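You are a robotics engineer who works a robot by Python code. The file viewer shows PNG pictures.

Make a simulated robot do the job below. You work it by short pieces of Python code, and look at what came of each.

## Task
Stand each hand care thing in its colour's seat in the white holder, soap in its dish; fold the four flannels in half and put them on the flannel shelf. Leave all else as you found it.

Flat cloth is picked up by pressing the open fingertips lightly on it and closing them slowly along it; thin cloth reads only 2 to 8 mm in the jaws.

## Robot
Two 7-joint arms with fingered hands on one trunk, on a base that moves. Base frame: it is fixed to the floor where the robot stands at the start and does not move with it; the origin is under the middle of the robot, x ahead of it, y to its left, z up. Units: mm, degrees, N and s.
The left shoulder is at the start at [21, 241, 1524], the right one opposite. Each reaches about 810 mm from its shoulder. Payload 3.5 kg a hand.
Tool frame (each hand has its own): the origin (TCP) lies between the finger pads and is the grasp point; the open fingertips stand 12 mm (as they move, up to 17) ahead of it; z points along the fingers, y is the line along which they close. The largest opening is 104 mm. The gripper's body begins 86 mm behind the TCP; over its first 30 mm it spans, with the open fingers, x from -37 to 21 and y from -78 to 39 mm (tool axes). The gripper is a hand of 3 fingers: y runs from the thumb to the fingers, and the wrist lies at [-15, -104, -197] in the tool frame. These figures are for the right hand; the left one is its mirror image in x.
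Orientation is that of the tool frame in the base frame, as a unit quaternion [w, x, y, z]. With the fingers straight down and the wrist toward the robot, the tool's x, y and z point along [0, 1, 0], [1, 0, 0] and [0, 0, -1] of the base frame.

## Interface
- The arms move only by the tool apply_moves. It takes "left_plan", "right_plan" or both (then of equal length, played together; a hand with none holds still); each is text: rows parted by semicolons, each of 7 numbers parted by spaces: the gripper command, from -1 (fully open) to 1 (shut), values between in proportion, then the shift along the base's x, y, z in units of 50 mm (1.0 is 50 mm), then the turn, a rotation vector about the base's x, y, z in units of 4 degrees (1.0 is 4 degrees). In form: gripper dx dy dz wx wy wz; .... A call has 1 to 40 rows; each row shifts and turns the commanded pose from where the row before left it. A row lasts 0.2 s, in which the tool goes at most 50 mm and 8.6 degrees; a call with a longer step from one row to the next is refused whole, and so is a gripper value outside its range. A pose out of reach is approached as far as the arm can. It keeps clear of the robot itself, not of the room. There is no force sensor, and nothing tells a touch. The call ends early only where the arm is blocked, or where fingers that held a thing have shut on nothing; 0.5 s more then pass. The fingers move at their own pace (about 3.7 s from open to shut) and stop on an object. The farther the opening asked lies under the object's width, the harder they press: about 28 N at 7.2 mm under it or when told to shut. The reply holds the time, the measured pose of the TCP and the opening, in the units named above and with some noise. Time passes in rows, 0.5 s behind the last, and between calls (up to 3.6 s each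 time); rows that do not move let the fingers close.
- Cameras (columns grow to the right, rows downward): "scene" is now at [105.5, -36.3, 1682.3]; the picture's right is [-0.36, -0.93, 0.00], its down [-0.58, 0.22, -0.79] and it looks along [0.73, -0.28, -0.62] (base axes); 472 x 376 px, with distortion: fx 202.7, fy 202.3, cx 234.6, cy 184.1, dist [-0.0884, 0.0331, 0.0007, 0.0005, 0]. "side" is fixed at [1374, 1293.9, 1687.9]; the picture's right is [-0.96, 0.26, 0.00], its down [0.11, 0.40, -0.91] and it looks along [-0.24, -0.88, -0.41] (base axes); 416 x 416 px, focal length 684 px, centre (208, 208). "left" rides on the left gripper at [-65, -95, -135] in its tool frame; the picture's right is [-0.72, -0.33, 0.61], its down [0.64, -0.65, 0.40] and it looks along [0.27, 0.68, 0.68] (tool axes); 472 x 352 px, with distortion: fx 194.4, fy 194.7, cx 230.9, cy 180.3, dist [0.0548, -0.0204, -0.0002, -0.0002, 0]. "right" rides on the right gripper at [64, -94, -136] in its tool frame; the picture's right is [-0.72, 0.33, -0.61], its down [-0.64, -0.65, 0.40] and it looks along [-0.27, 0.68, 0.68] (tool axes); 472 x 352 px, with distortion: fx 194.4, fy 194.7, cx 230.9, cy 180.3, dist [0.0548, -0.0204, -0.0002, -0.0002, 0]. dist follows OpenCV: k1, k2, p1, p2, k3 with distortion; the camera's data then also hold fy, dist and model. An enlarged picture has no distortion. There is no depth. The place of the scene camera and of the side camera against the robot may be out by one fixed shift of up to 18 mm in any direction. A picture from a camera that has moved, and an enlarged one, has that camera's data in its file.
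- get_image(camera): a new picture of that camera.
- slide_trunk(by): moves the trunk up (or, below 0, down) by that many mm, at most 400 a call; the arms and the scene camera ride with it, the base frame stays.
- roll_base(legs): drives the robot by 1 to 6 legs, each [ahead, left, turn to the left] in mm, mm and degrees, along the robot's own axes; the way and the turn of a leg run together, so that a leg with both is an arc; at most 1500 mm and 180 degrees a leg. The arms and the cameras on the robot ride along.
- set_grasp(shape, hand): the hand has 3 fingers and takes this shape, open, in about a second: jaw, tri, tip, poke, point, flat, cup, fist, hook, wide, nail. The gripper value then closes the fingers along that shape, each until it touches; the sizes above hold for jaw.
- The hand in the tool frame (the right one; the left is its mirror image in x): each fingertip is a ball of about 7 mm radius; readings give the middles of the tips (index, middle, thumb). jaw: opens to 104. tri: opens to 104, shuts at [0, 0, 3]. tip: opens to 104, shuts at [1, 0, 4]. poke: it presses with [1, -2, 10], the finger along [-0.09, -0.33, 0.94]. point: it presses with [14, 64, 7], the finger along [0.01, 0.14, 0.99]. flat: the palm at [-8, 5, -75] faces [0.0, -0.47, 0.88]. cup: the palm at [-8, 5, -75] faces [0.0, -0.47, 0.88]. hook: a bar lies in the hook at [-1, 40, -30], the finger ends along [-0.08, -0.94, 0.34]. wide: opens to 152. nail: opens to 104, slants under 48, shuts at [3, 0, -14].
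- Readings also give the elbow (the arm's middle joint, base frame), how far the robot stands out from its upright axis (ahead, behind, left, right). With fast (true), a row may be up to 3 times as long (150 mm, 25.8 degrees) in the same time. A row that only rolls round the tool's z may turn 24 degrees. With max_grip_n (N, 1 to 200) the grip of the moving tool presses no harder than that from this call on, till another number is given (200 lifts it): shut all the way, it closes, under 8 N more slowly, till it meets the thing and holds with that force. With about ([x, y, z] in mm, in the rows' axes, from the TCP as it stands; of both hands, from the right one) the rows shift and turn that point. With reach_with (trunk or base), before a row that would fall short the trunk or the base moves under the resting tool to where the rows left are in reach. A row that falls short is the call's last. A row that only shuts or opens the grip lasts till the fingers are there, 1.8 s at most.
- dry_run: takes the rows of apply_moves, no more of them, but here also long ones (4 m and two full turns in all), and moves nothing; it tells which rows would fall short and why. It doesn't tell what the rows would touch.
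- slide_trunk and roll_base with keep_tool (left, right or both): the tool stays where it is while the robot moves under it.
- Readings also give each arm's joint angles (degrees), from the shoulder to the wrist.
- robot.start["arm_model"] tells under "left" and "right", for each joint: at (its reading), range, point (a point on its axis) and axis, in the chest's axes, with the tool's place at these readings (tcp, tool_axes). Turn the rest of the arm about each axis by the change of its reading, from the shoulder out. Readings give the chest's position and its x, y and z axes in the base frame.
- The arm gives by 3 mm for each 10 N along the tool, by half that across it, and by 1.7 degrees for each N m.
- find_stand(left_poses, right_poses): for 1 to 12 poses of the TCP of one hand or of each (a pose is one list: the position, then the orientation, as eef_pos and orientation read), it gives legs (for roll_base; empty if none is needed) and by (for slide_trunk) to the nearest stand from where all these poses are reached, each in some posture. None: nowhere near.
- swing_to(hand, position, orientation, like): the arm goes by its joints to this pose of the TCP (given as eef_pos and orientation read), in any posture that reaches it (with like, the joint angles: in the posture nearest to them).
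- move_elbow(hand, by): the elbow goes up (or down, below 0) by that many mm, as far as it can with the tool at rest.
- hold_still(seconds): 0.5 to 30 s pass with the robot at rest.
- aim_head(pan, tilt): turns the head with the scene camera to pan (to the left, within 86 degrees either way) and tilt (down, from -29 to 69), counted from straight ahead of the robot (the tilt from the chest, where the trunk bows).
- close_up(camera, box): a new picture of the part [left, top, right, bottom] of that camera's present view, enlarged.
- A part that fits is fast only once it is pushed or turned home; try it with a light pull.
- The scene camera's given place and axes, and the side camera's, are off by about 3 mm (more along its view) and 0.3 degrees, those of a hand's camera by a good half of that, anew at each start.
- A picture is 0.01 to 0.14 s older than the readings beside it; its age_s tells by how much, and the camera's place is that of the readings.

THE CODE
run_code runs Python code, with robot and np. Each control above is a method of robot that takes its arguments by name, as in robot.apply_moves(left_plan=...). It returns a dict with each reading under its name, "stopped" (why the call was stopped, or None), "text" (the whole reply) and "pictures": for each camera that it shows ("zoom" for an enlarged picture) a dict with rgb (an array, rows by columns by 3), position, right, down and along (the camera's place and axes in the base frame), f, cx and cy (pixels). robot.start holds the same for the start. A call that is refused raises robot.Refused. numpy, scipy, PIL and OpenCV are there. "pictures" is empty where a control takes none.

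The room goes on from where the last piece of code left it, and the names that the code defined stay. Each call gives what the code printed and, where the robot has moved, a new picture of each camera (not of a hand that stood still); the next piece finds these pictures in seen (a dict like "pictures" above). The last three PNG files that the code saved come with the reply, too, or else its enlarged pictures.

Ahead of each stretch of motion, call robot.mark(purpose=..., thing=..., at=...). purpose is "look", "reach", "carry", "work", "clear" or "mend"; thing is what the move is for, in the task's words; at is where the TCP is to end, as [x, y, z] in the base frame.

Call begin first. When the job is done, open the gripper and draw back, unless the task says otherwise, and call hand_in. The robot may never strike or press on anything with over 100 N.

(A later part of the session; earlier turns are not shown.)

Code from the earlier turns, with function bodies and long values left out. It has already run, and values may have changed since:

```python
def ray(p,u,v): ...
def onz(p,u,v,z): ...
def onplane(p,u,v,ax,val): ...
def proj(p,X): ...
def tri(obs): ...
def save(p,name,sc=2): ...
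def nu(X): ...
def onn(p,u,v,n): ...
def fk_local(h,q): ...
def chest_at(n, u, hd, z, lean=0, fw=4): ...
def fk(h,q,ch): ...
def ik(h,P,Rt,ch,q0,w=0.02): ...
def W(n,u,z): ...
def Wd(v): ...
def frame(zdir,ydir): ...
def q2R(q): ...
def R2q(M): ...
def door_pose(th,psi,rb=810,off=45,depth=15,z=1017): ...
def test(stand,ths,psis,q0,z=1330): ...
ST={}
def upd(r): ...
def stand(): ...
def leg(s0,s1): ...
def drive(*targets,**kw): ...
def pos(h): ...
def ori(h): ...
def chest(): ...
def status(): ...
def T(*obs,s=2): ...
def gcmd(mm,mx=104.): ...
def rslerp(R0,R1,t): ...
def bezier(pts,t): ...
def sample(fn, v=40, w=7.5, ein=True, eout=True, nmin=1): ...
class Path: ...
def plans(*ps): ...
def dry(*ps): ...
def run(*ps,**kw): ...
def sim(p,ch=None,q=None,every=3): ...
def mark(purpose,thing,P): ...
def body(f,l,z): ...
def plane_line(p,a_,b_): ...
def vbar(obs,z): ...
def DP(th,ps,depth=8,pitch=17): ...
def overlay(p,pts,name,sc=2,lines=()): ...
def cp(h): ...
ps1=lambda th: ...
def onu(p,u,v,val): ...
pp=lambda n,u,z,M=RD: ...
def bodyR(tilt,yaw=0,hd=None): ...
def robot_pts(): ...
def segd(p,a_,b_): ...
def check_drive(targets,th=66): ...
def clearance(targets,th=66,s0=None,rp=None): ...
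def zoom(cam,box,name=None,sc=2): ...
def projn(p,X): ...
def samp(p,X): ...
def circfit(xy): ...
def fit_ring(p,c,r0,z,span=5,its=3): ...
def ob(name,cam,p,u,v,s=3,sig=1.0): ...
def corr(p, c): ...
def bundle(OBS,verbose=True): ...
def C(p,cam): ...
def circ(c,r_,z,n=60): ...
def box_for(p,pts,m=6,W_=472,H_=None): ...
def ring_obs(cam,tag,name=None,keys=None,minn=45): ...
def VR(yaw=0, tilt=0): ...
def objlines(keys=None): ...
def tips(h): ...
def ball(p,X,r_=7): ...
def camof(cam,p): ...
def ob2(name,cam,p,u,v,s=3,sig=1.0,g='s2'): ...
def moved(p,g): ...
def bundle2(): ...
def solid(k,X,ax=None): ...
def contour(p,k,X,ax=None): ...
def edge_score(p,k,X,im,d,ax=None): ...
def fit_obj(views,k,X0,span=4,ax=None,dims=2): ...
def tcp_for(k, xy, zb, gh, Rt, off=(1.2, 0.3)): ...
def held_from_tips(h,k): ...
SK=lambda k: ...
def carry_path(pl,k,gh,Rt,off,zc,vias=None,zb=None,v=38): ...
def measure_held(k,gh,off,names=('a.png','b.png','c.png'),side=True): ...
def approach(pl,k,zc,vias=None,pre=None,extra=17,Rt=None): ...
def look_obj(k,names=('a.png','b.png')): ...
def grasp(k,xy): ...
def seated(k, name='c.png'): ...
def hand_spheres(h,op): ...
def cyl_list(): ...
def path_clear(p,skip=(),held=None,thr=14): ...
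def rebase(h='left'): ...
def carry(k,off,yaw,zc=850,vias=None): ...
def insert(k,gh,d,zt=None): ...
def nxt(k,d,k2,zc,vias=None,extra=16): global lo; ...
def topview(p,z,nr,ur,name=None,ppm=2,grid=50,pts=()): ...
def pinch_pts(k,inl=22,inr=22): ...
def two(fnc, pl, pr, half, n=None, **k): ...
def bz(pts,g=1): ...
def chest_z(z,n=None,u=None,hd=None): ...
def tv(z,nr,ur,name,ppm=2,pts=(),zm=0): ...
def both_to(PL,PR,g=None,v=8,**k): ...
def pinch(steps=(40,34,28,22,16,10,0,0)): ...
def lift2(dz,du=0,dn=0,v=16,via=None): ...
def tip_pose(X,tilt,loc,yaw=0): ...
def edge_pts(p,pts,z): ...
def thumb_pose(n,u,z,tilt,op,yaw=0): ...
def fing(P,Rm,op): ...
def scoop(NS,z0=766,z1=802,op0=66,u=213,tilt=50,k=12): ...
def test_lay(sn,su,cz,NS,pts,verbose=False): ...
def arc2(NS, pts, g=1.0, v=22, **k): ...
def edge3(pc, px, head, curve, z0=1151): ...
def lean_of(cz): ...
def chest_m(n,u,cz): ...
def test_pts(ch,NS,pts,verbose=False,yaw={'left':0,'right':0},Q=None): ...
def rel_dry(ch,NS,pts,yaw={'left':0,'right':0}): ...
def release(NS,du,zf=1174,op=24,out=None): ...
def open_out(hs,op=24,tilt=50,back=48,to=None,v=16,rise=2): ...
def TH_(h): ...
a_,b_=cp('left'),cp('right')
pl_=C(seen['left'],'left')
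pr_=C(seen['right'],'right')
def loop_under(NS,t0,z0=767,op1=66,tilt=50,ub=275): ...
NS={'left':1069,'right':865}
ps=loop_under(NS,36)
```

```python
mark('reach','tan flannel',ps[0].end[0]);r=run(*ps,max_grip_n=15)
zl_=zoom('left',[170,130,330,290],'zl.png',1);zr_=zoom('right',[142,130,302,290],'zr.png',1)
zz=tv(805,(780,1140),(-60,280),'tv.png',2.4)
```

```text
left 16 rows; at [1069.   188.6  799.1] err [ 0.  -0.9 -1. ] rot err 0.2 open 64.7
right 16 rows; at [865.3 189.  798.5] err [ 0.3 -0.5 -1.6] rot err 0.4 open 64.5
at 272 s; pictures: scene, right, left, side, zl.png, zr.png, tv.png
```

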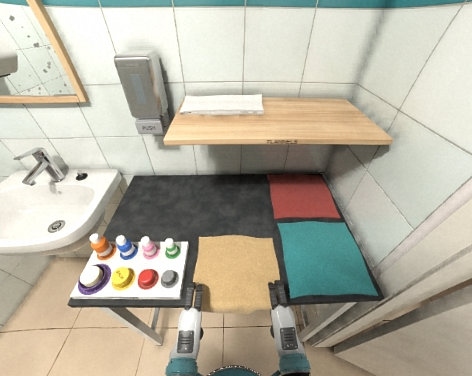

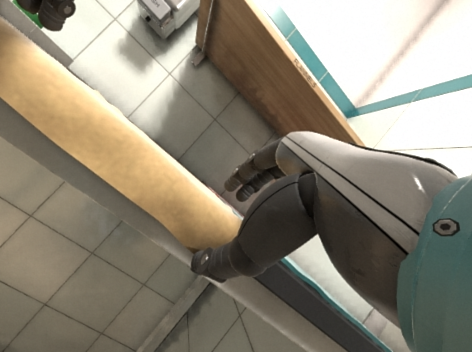

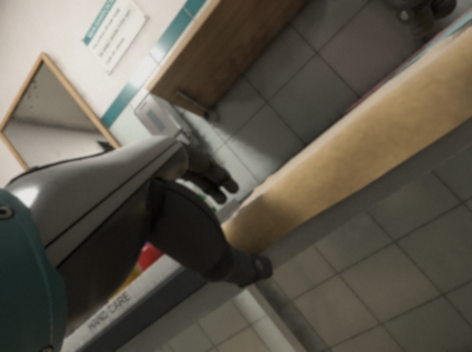

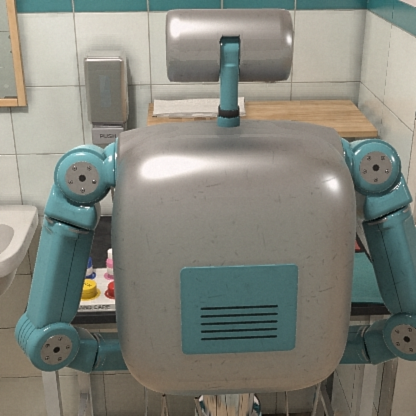

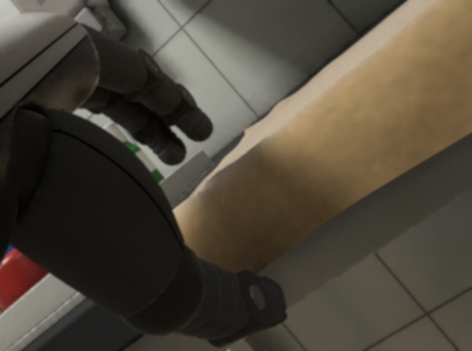

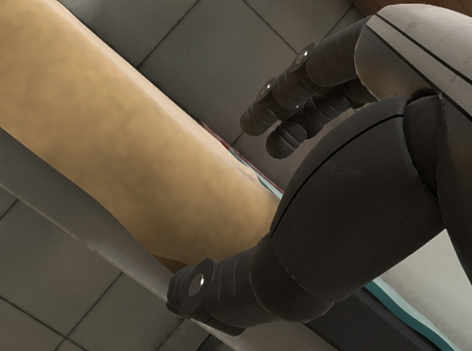

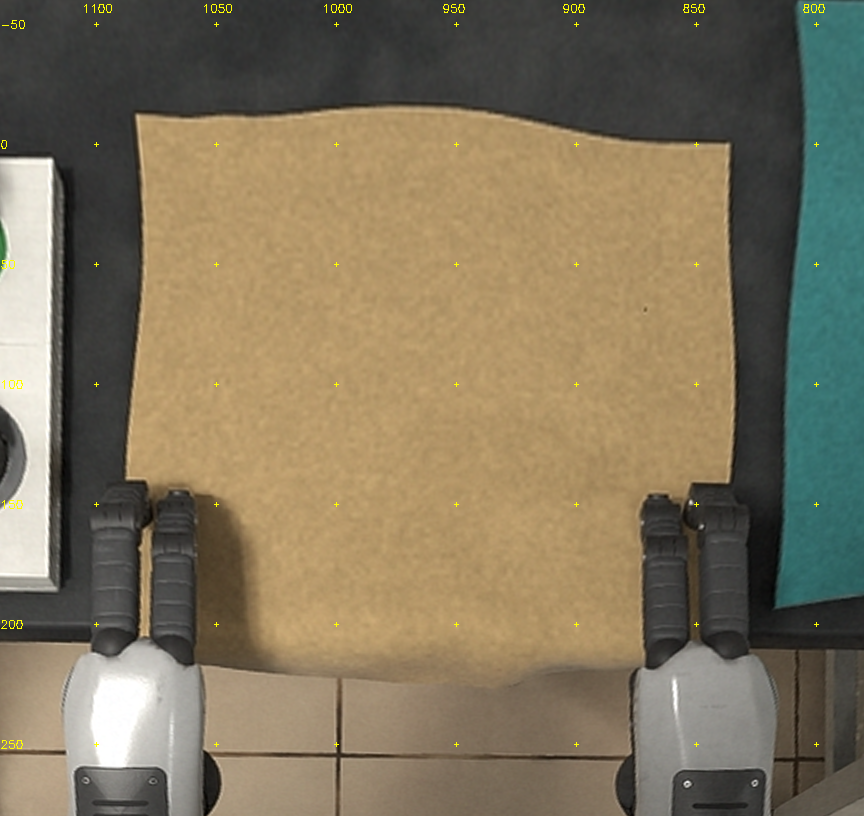

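```python
zr_=C(zoom('right',[0,60,270,300],'zr.png',2),'right');zl_=C(zoom('left',[202,60,472,300],'zl.png',2),'left')
print(ST['left_fingertips'],ST['right_fingertips'])
```

```text
[[-6.2, 40.6, 4.1], [11.1, 39.5, 4.0], [-0.3, -41.8, 3.1]] [[6.2, 40.7, 4.1], [-10.7, 40.5, 4.2], [-0.2, -41.1, 2.7]]
at 272 s; pictures: zr.png, zl.png
```

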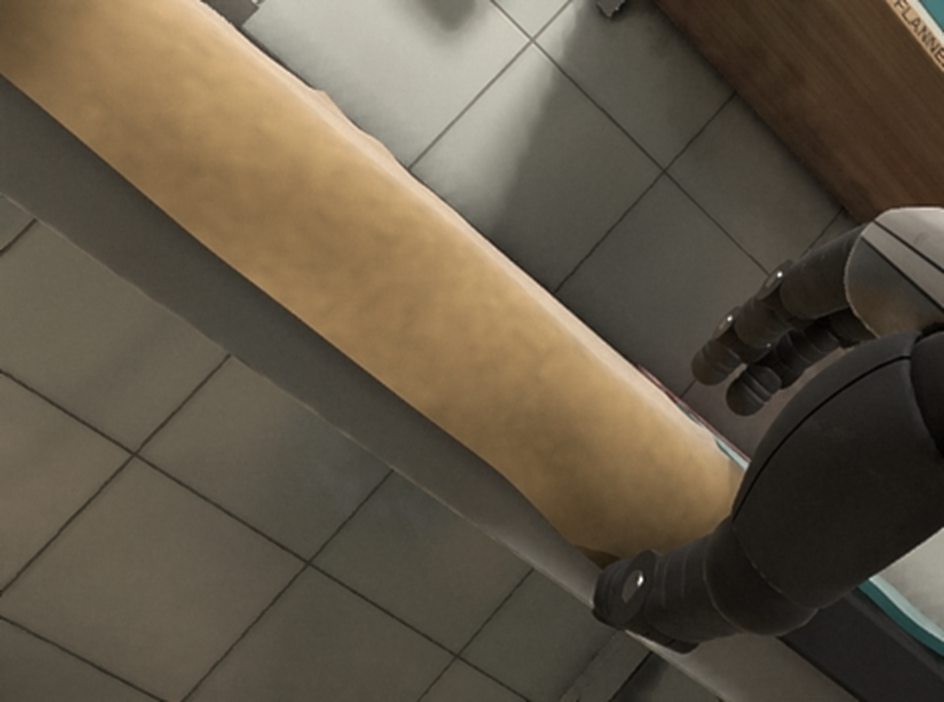

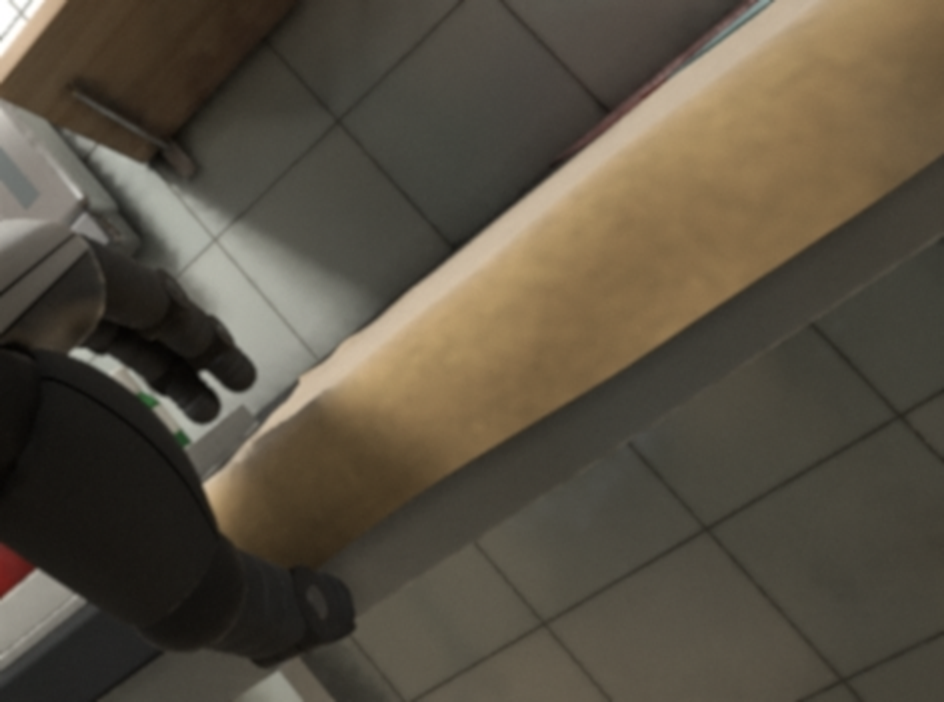

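```python
for u_ in(200,208,216,224):
    print(u_,'R',[np.round(nu(onu(zr_,x/2,y/2,u_))) [[0,2]] for x,y in[(100,157),(300,322),(490,468),(560,535),(600,565)]],'L',[np.round(nu(onu(zl_,x/2,y/2,u_)))[[0,2]] for x,y in[(325,565),(450,472),(650,355),(900,186)]])
for u_ in(150,160,170,180,190,200):
    print('apron bottom',u_,np.round(nu(onu(zr_,230/2,355/2,u_))),np.round(nu(onu(zl_,630/2,440/2,u_))),' earlier',np.round(nu(onu(pr_,100,236,u_))),np.round(nu(onu(pr_,250,338,u_))))
save(pr_,'prev_r.png',2)
zs=zoom('side',[20,280,120,380],'zs.png',1)
```

```text
200 R [array([1015.,  769.]), array([965., 766.]), array([910., 765.]), array([883., 762.]), array([869., 761.])] L [array([1068.,  770.]), array([1025.,  771.]), array([973., 766.]), array([917., 765.])]
208 R [array([1010.,  771.]), array([964., 768.]), array([911., 767.]), array([886., 764.]), array([872., 764.])] L [array([1064.,  772.]), array([1024.,  773.]), array([974., 769.]), array([922., 768.])]
216 R [array([1006.,  773.]), array([962., 771.]), array([912., 770.]), array([888., 767.]), array([875., 766.])] L [array([1061.,  775.]), array([1023.,  776.]), array([976., 771.]), array([927., 771.])]
224 R [array([1002.,  776.]), array([960., 773.]), array([913., 772.]), array([890., 769.]), array([878., 769.])] L [array([1058.,  777.]), array([1022.,  778.]), array([978., 774.]), array([931., 773.])]
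apron bottom 150 [985. 150. 731.] [982. 150. 732.]  earlier [941. 150. 722.] [720. 150. 717.]
apron bottom 160 [982. 160. 735.] [983. 160. 736.]  earlier [941. 160. 731.] [732. 160. 726.]
apron bottom 170 [979. 170. 739.] [985. 170. 740.]  earlier [941. 170. 739.] [744. 170. 734.]
apron bottom 180 [977. 180. 743.] [986. 180. 744.]  earlier [941. 180. 748.] [756. 180. 743.]
apron bottom 190 [974. 190. 747.] [987. 190. 749.]  earlier [941. 190. 756.] [768. 190. 752.]
apron bottom 200 [971. 200. 751.] [988. 200. 753.]  earlier [940. 200. 764.] [779. 200. 760.]
at 272 s; pictures: prev_r.png, zs.png
```

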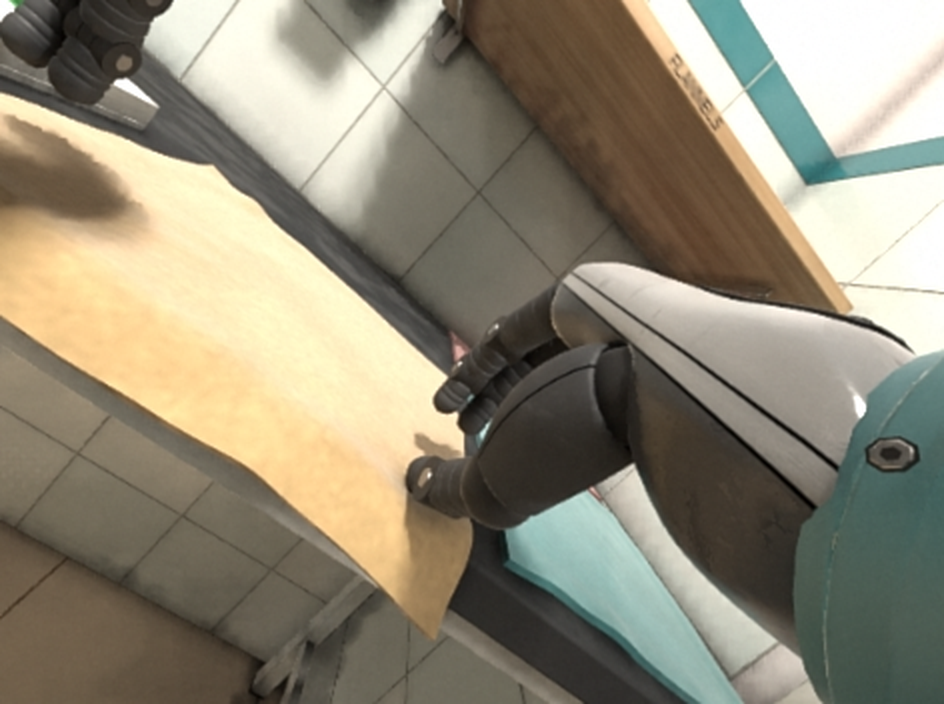

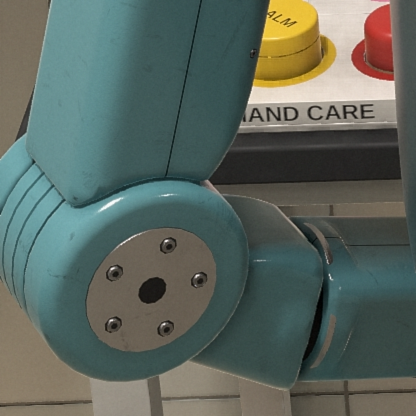

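```python
a_,b_=cp('left'),cp('right')
for p,h,du in((a_,'left',-10),(b_,'right',-17)):
    F=np.array(ST[h+'_fingertips'][:2],float).mean(0);fz=(p.P0+p.R0@F)[2];dz=810.3-fz;print(h,fz,dz)
    p.to(p.P0+W(0,0,dz),v=8,nmin=4);p.to(p.end[0]+W(0,du,0),v=8,nmin=4)
dry(a_,b_)
mark('mend','tan flannel',a_.end[0]);r=run(a_,b_)
zr_=C(zoom('right',[0,60,270,300],'zr.png',2),'right');zl_=C(zoom('left',[202,60,472,300],'zl.png',2),'left')
zz=tv(805,(780,1140),(-60,280),'tv.png',2.4)
```

```text
left 828.2227891859687 -17.92278918596878
right 828.5798348687155 -18.27983486871551
8 rows: every row is in reach
left fingertips at the last pose, as now bent (base frame): [[1071.0, -70.0, 809.0], [1088.0, -74.0, 809.0], [1088.0, -20.0, 748.0]]
right fingertips at the last pose, as now bent (base frame): [[882.0, -38.0, 808.0], [866.0, -35.0, 808.0], [887.0, 15.0, 747.0]]
left 8 rows; at [1068.7  179.9  781.6] err [-0.3  0.4 -0.6] rot err 0.2 open 66.8
right 8 rows; at [865.1 173.3 781.8] err [ 0.1  0.8 -0.1] rot err 0.6 open 66.3
at 274 s; pictures: scene, right, left, side, zr.png, zl.png, tv.png
```

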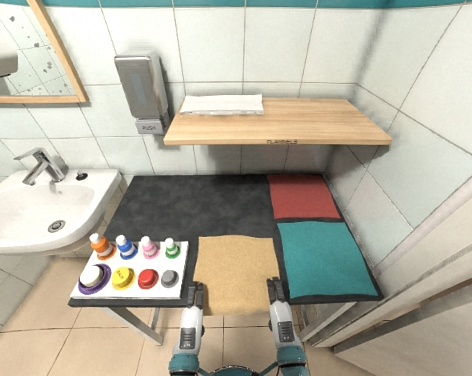

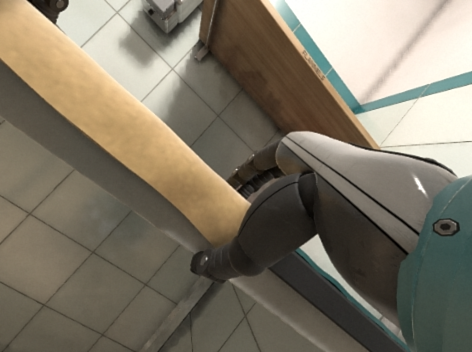

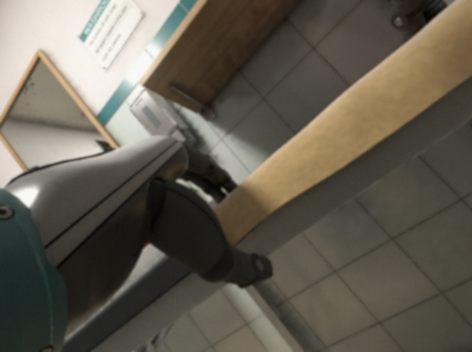

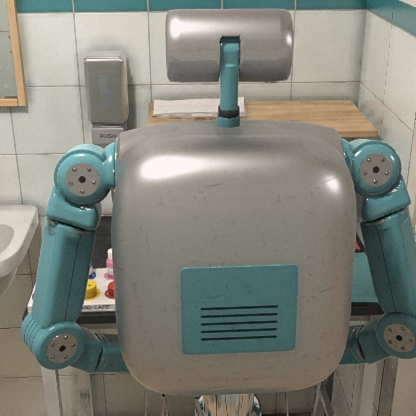

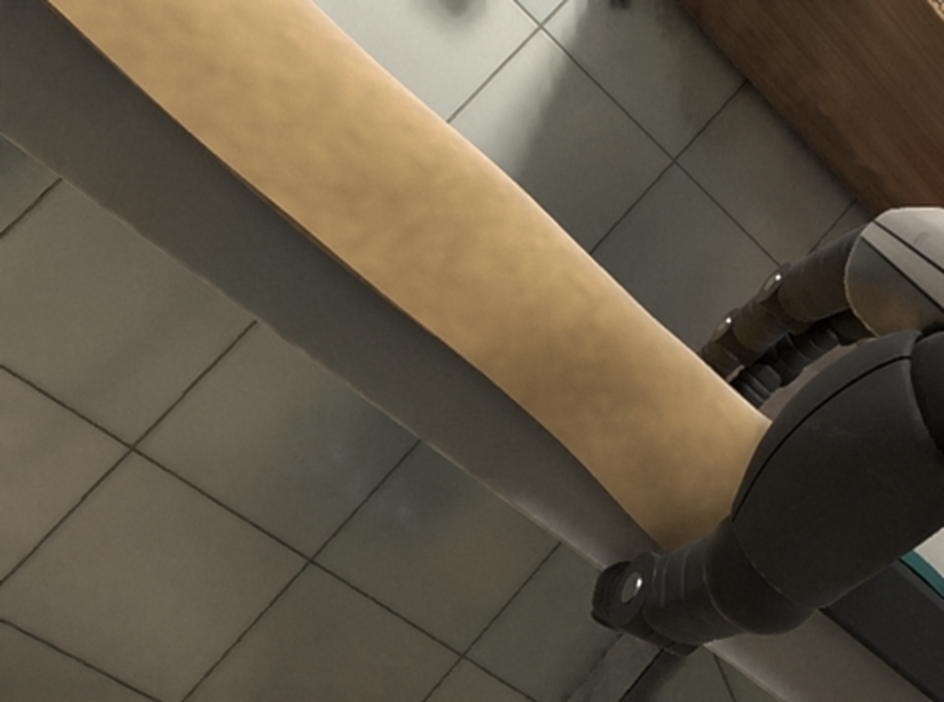

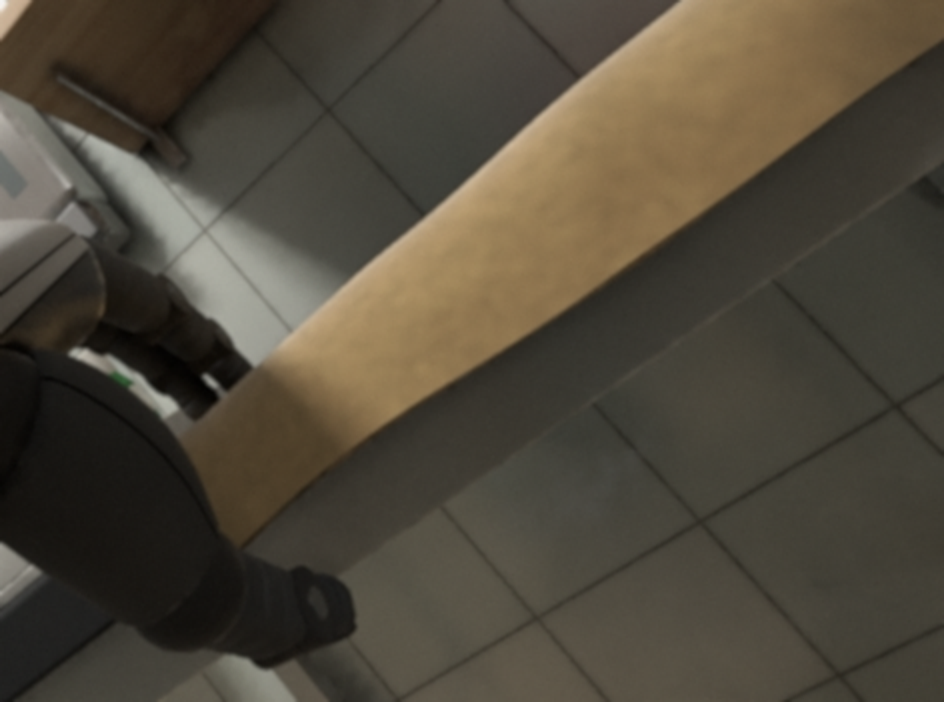

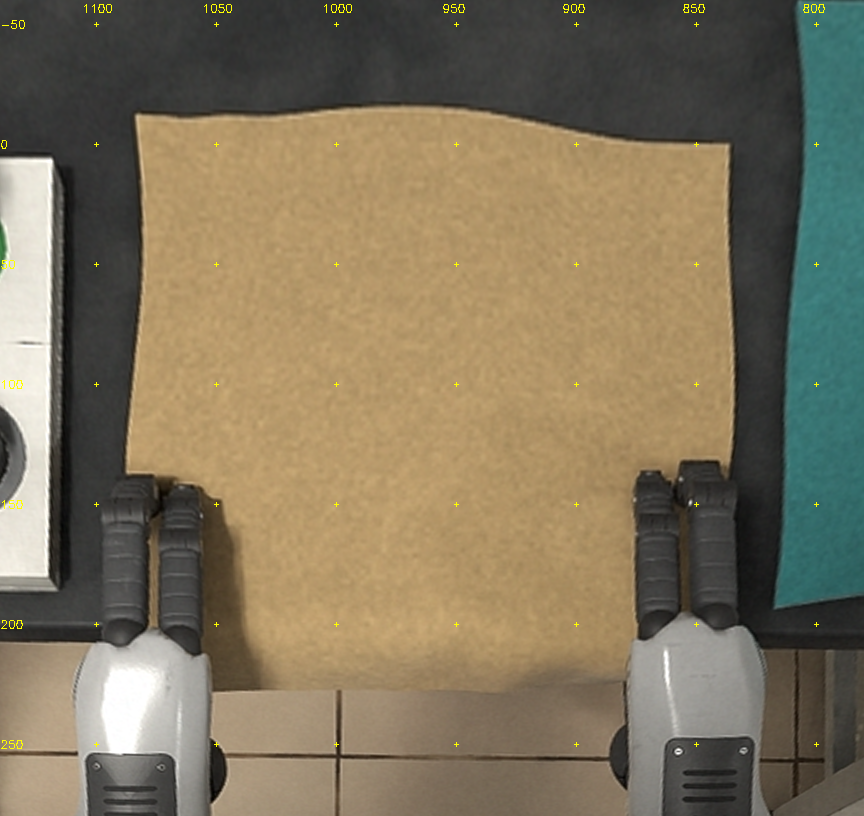

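```python
def edge3(pc,px,head,curve,z0=1151,ur=(-340,-30)):
    cv_=np.array(sorted(curve));o=np.array(head['position']);res=[]
    for (x,y) in px:
        best=None
        for u_ in np.arange(*ur,.5):
            X=onu(pc,x/2,y/2,u_);A=nu(o+(X-o)*(z0-o[2])/(X[2]-o[2]))
            d=abs(A[1]-np.interp(A[0],cv_[:,0],cv_[:,1]))
            if (X-np.array(pc['position']))@np.array(pc['along'])>20 and(best is None or d<best[0]): best=(d,nu(X))
        res.append(np.round(best[1],1))
    return res
cur=[(1050,227.5),(1000,227),(950,228),(920,228),(900,225),(880,224)]
print(edge3(zr_,[(200,140),(400,303),(530,413),(600,483),(655,540)],zz,cur,805,(180,260)))
print(edge3(zl_,[(245,543),(350,450),(500,355),(700,212)],zz,cur,805,(180,260)))
for h in('left','right'): print([np.round(nu(pos(h)+ori(h)@np.array(t)),1) for t in ST[h+'_fingertips']])
```

```text
[array([987.6, 219.5, 773.9]), array([947.2, 220. , 773.3]), array([915.4, 219.5, 772.1]), array([893.5, 216. , 768.9]), array([874.1, 214. , 765.9])]
[array([1067.3,  220.5,  775.6]), array([1034.3,  220.5,  777.9]), array([998.5, 219.5, 774.7]), array([956.9, 220. , 773.8])]
[array([1062.9,  151.8,  810.2]), array([1079.8,  151.5,  809.3]), array([1068.4,  204.4,  747.5])]
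[array([871.6, 144.2, 810.5]), array([855.8, 144.8, 810.8]), array([864.6, 197.4, 748.4])]
at 274 s; pictures: none, as the robot has not moved
```

```python
def thumb_path(h,cps,op0,op1,n1=None,tilt=50,k=9,s0=.25):
    p=cp(h);T0=nu(p.P0+p.R0@np.array([0,-op0/2-7.5,3.3]));cps=[(T0[1],T0[2])]+cps
    for i in range(1,k+1):
        t=i/k;x=bezier(cps,t);op=op0+(op1-op0)*np.clip((t-s0)/(1-s0),0,1)
        P,Rm=thumb_pose(T0[0] if n1 is None else T0[0]+(n1-T0[0])*t,x[0],x[1],tilt,op);p.L.append((P,Rm,gcmd(op) if op>4.1 else 1.))
        print(h,np.round(x),round(op),'fing',np.round(fing(P,Rm,op)[1:]))
    return p
a_=thumb_path('left',[(203,762),(215,766),(215,791)],66,36)
b_=thumb_path('right',[(198,757),(224,762),(223,791)],66,36)
mark('reach','tan flannel',a_.end[0]);r=run(a_,b_)
zl_=zoom('left',[170,130,330,290],'zl.png',1);zr_=zoom('right',[142,130,302,290],'zr.png',1)
zz=tv(805,(780,1140),(-60,280),'tv.png',2.4)
```

```text
left [203. 753.] 66 fing [151. 814.]
left [205. 757.] 66 fing [152. 818.]
left [206. 760.] 63 fing [156. 818.]
left [208. 764.] 58 fing [160. 819.]
left [210. 767.] 54 fing [165. 819.]
left [212. 772.] 49 fing [170. 820.]
left [213. 777.] 45 fing [174. 822.]
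left [215. 783.] 40 fing [178. 825.]
left [215. 791.] 36 fing [182. 829.]
right [197. 751.] 66 fing [145. 812.]
right [200. 754.] 66 fing [148. 815.]
right [204. 757.] 63 fing [154. 815.]
right [208. 760.] 58 fing [161. 815.]
right [213. 764.] 54 fing [168. 816.]
right [217. 769.] 49 fing [175. 817.]
right [220. 775.] 45 fing [181. 820.]
right [222. 782.] 40 fing [186. 824.]
right [223. 791.] 36 fing [190. 829.]
left 9 rows; at [1068.8  200.6  811.3] err [-0.2 -0.5 -1.4] rot err 0.2 open 38.5
right 9 rows; at [865.  209.  811.2] err [ 0.  -0.1 -1.5] rot err 0.5 open 34.6
at 276 s; pictures: scene, right, left, side, zl.png, zr.png, tv.png
```

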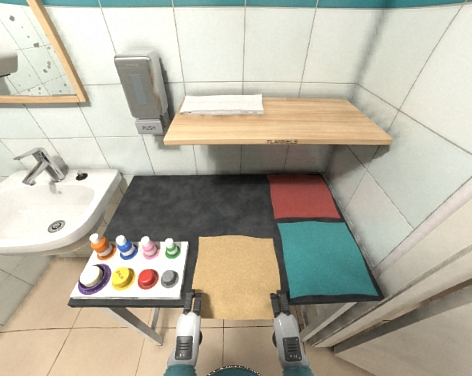

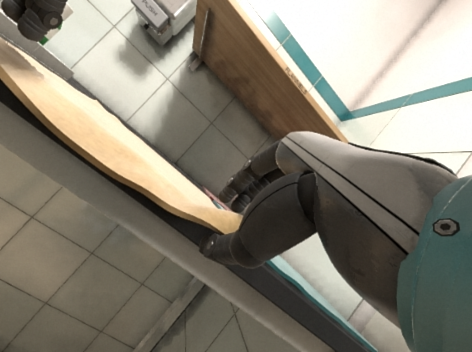

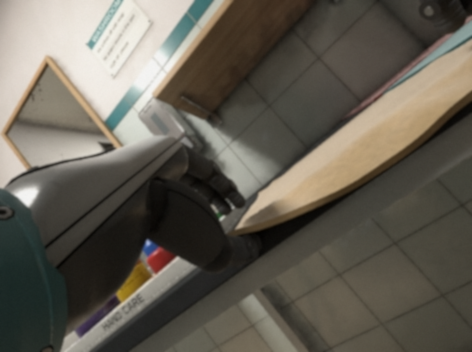

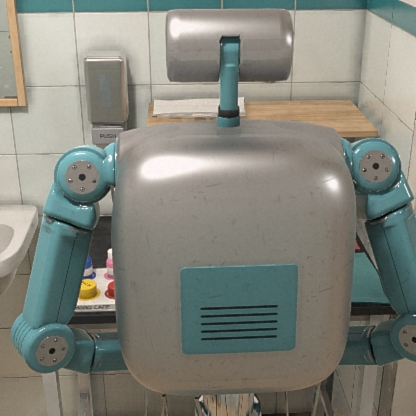

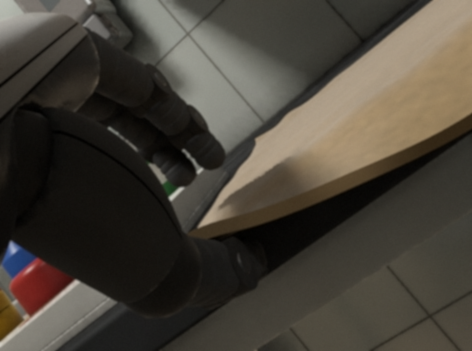

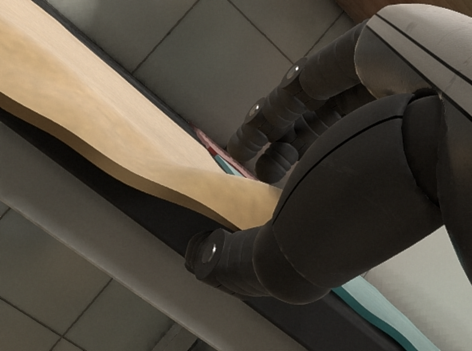

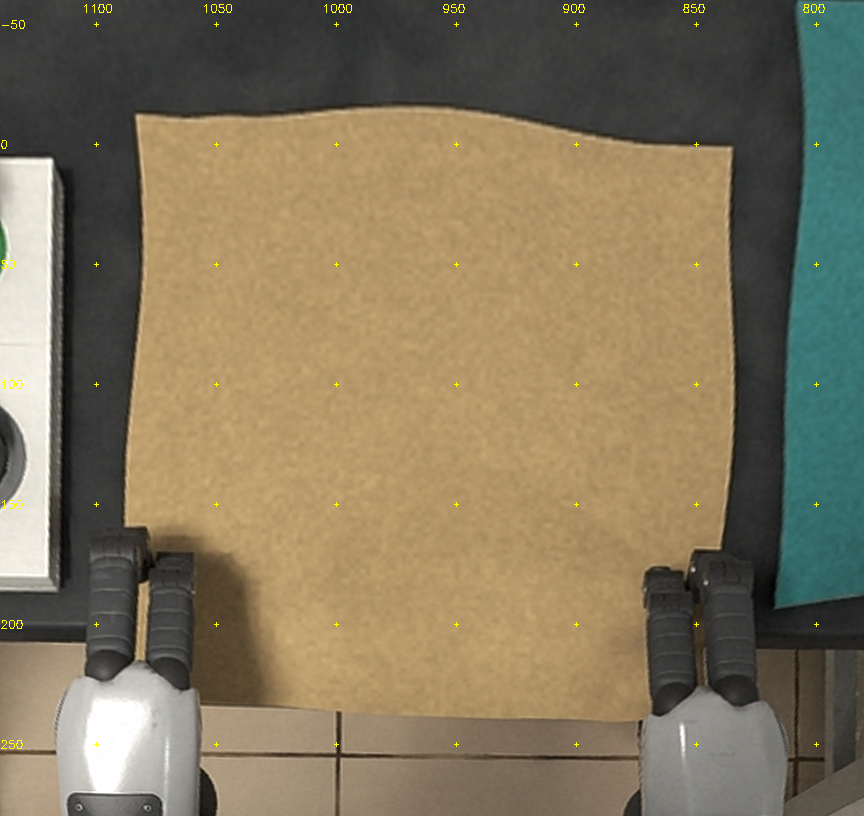

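```python
a_=thumb_path('left',[(214,800),(213,803)],36,4,k=6,s0=0).wait(2,g=1.)
b_=thumb_path('right',[(222,800),(221,803)],36,4,k=6,s0=0).wait(2,g=1.)
mark('reach','tan flannel',a_.end[0]);r=run(a_,b_,max_grip_n=15)
print(ST['left_fingertips'],ST['right_fingertips'])
zl_=zoom('left',[170,130,330,290],'zl.png',1);zr_=zoom('right',[142,130,302,290],'zr.png',1)
for cz in(1420,1460,1500):
    print(cz,test_pts(chest_m(980,525,cz),{'left':1095,'right':887},[(212,cz-445,50),(120,1150,50),(0,1260,50),(-100,1265,50),(-200,1262,50),(-180,1220,50),(-95,1174,50)],Q={h:ST[h+'_joint angles'] for h in NS}))
```

```text
left [215. 794.] 31 fing [185. 828.]
left [214. 796.] 25 fing [188. 826.]
left [214. 798.] 20 fing [191. 824.]
left [214. 800.] 15 fing [194. 822.]
left [213. 802.] 9 fing [197. 819.]
left [213. 803.] 4 fing [200. 816.]
right [223. 794.] 31 fing [193. 828.]
right [222. 796.] 25 fing [196. 826.]
right [222. 798.] 20 fing [199. 824.]
right [222. 800.] 15 fing [202. 822.]
right [221. 802.] 9 fing [205. 819.]
right [221. 803.] 4 fing [208. 816.]
left 8 rows; at [1069.   208.6  811.5] err [ 0.  -0.8 -0.9] rot err 0.2 open 0.0
right 8 rows; at [865.1 217.1 811. ] err [ 0.1 -0.3 -1.4] rot err 0.4 open 0.0
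[[-6.7, 4.6, 5.0], [10.9, 2.8, 4.7], [-0.1, -12.9, 4.1]] [[5.5, 4.0, 5.0], [-10.7, 2.6, 5.5], [-0.2, -11.0, 4.4]]
1420 [(0, 14, 297, 508, 1257), (0, 16, 306, 513, 647)]
1460 [(0, 21, 329, 518, 1253), (0, 23, 337, 523, 652)]
1500 [(0, 29, 360, 531, 1244), (0, 26, 367, 536, 662)]
at 279 s; pictures: scene, right, left, side, zl.png, zr.png
```

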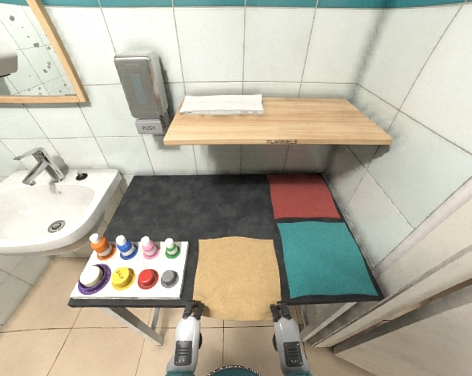

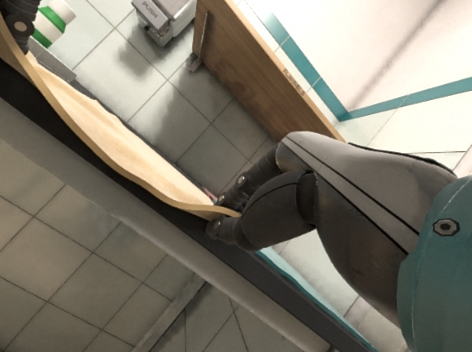

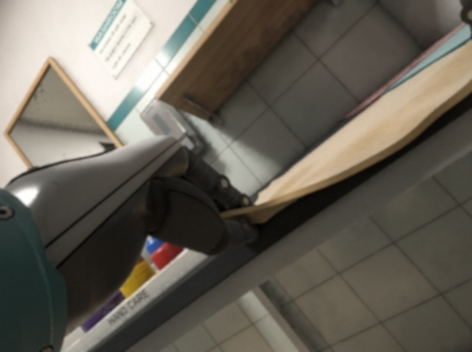

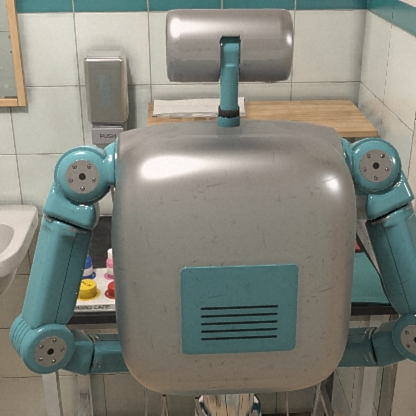

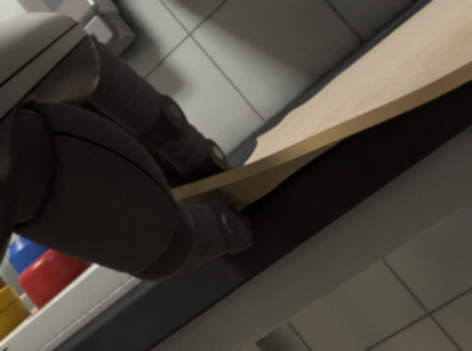

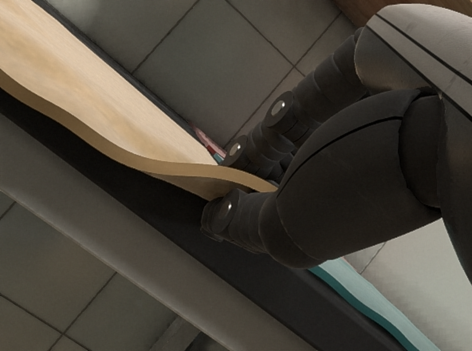

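```python
mark('carry','tan flannel',pos('left')+[0,0,250])
upd(robot.slide_trunk(by=250));status()
rebase('left');rebase('right')
NS={'left':1097,'right':889}
ps=arc2(NS,[(170,1170,50),(60,1290,50),(-60,1275,50),(-203,1272,50)],v=28)
for P,Rm,g in ps[0].L: print(np.round(nu(P)),end=' ')
print();dry(*ps);[path_clear(p) for p in ps]
```

```text
t 282.6 stand [979.8 525.5 -90.1] chest [ 980.   518.4 1507.8] lean 0.3 out [330.0, 240.0, 400.0, 420.0] trunk [-601.0, 153.0]
left [1068.7  209.3 1060.9] z [ -0. -77. -64.] y [ -0. -64.  77.] open 0.0 q [-14.6, 20.5, -56.3, 96.8, -99.0, -59.7, 109.6] elbow [1303.6  557.4 1223. ]
right [ 865.8  217.3 1060.5] z [ -0. -77. -64.] y [  1. -64.  77.] open 0.0 q [-17.7, 23.9, -53.5, 99.2, -100.6, -58.3, 111.9] elbow [ 637.8  570.5 1231. ]
[1069.  204. 1075.] [1071.  192. 1099.] [1074.  179. 1122.] [1078.  164. 1144.] [1083.  148. 1165.] [1087.  130. 1185.] [1091.  110. 1203.] [1095.   88. 1219.] [1097.   66. 1233.] [1097.   41. 1245.] [1097.   16. 1255.] [1097.  -10. 1262.] [1097.  -36. 1268.] [1097.  -63. 1271.] [1097.  -90. 1273.] [1097. -117. 1274.] [1097. -144. 1273.] [1097. -171. 1273.] [1097. -192. 1272.] [1097. -203. 1272.] 
20 rows: every row is in reach
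left fingertips at the last pose, as now bent (base frame): [[1020.0, -425.0, 1271.0], [1042.0, -430.0, 1271.0], [1033.0, -420.0, 1262.0]]
right fingertips at the last pose, as now bent (base frame): [[834.0, -386.0, 1271.0], [817.0, -381.0, 1271.0], [830.0, -377.0, 1261.0]]
clearance {}
clearance {}
at 283 s; pictures: scene, right, left, side
```

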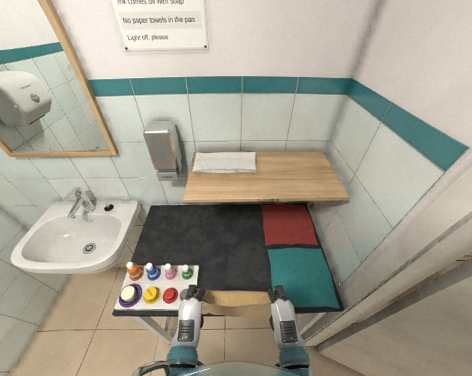

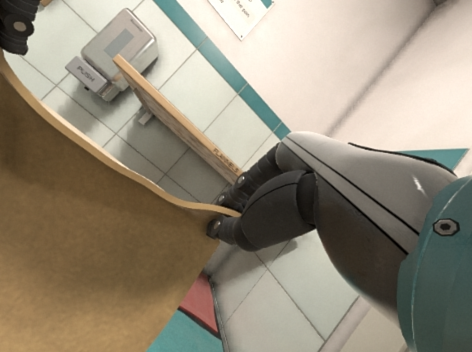

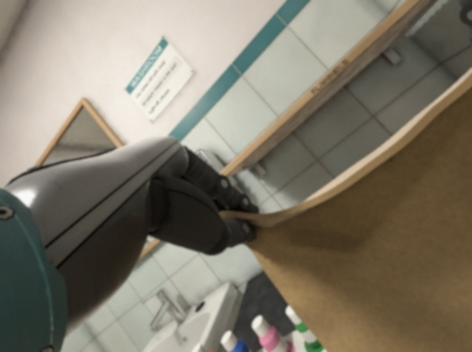

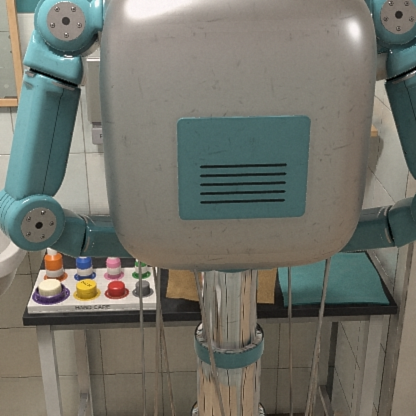

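```python
mark('carry','tan flannel',ps[0].end[0]);r=run(*ps)
zz=tv(1151,(820,1170),(-380,-20),'tv.png',2.4)
```

```text
left 20 rows; at [1097.5 -203.3 1272.6] err [ 0.5 -0.3  0.6] rot err 0.2 open 0.0
right 20 rows; at [ 888.7 -202.7 1272.9] err [-0.3  0.3  0.9] rot err 0.5 open 0.0
at 289 s; pictures: scene, right, left, side, tv.png
```

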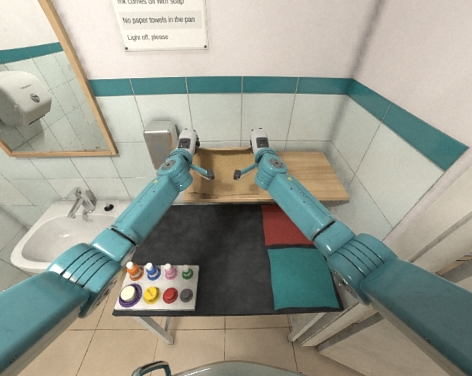

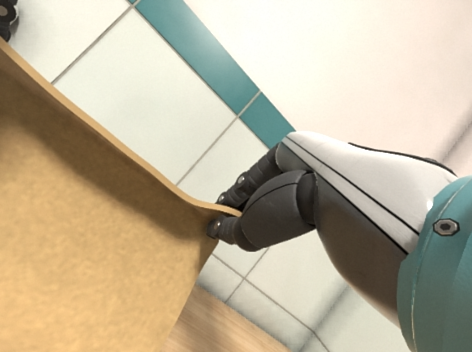

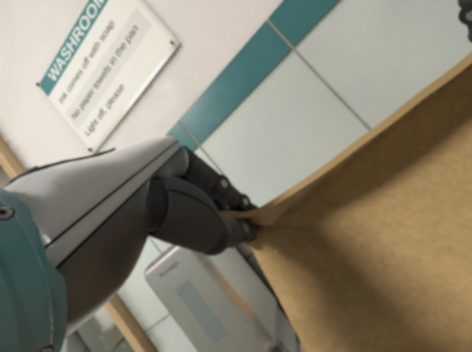

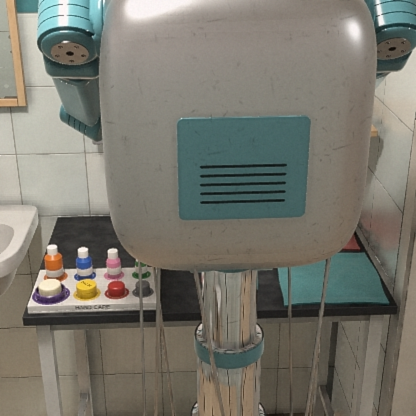

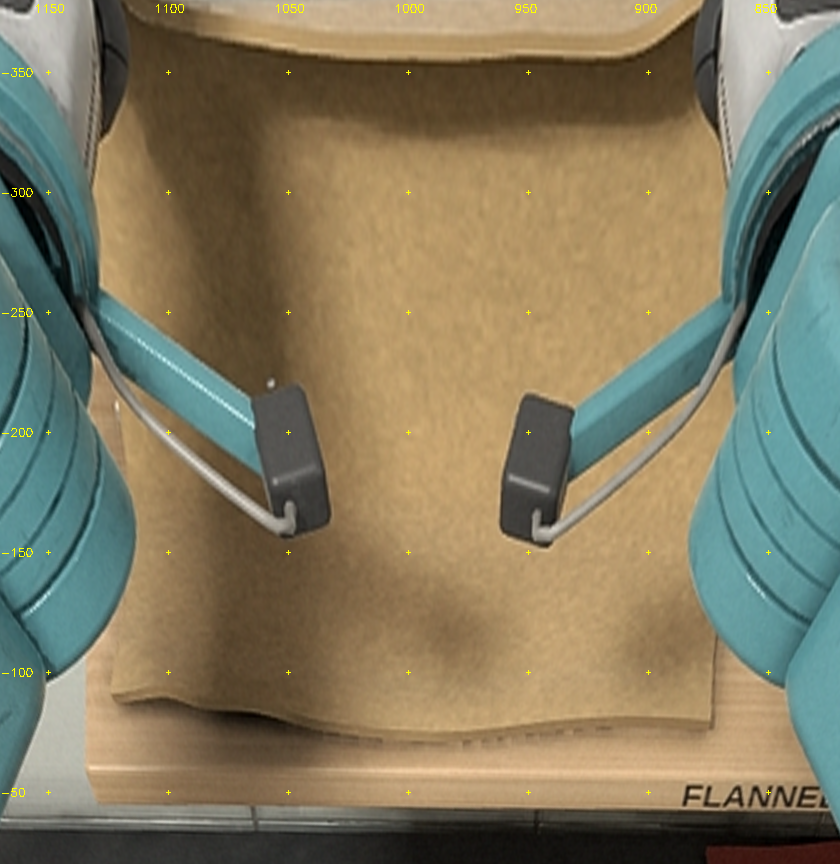

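```python
ps=arc2(NS,[(-180,1240,50),(-150,1200,50),(-108,1177,50)],v=14)
[path_clear(p) for p in ps]
mark('work','tan flannel',ps[0].end[0]);r=run(*ps)
zz=tv(1151,(820,1170),(-380,-20),'tv.png',2.4)
zr_=C(zoom('right',[0,20,260,290],'zr.png',2),'right');zl_=C(zoom('left',[212,20,472,290],'zl.png',2),'left')
```

```text
clearance {'shelf': 11}
clearance {'shelf': 11}
left 11 rows; at [1097.7 -107.9 1177.4] err [0.7 0.1 0.4] rot err 0.2 open 0.0
right 11 rows; at [ 888.4 -107.5 1177.8] err [-0.6  0.5  0.8] rot err 0.5 open 0.0
at 292 s; pictures: scene, right, left, side, tv.png, zr.png, zl.png
```

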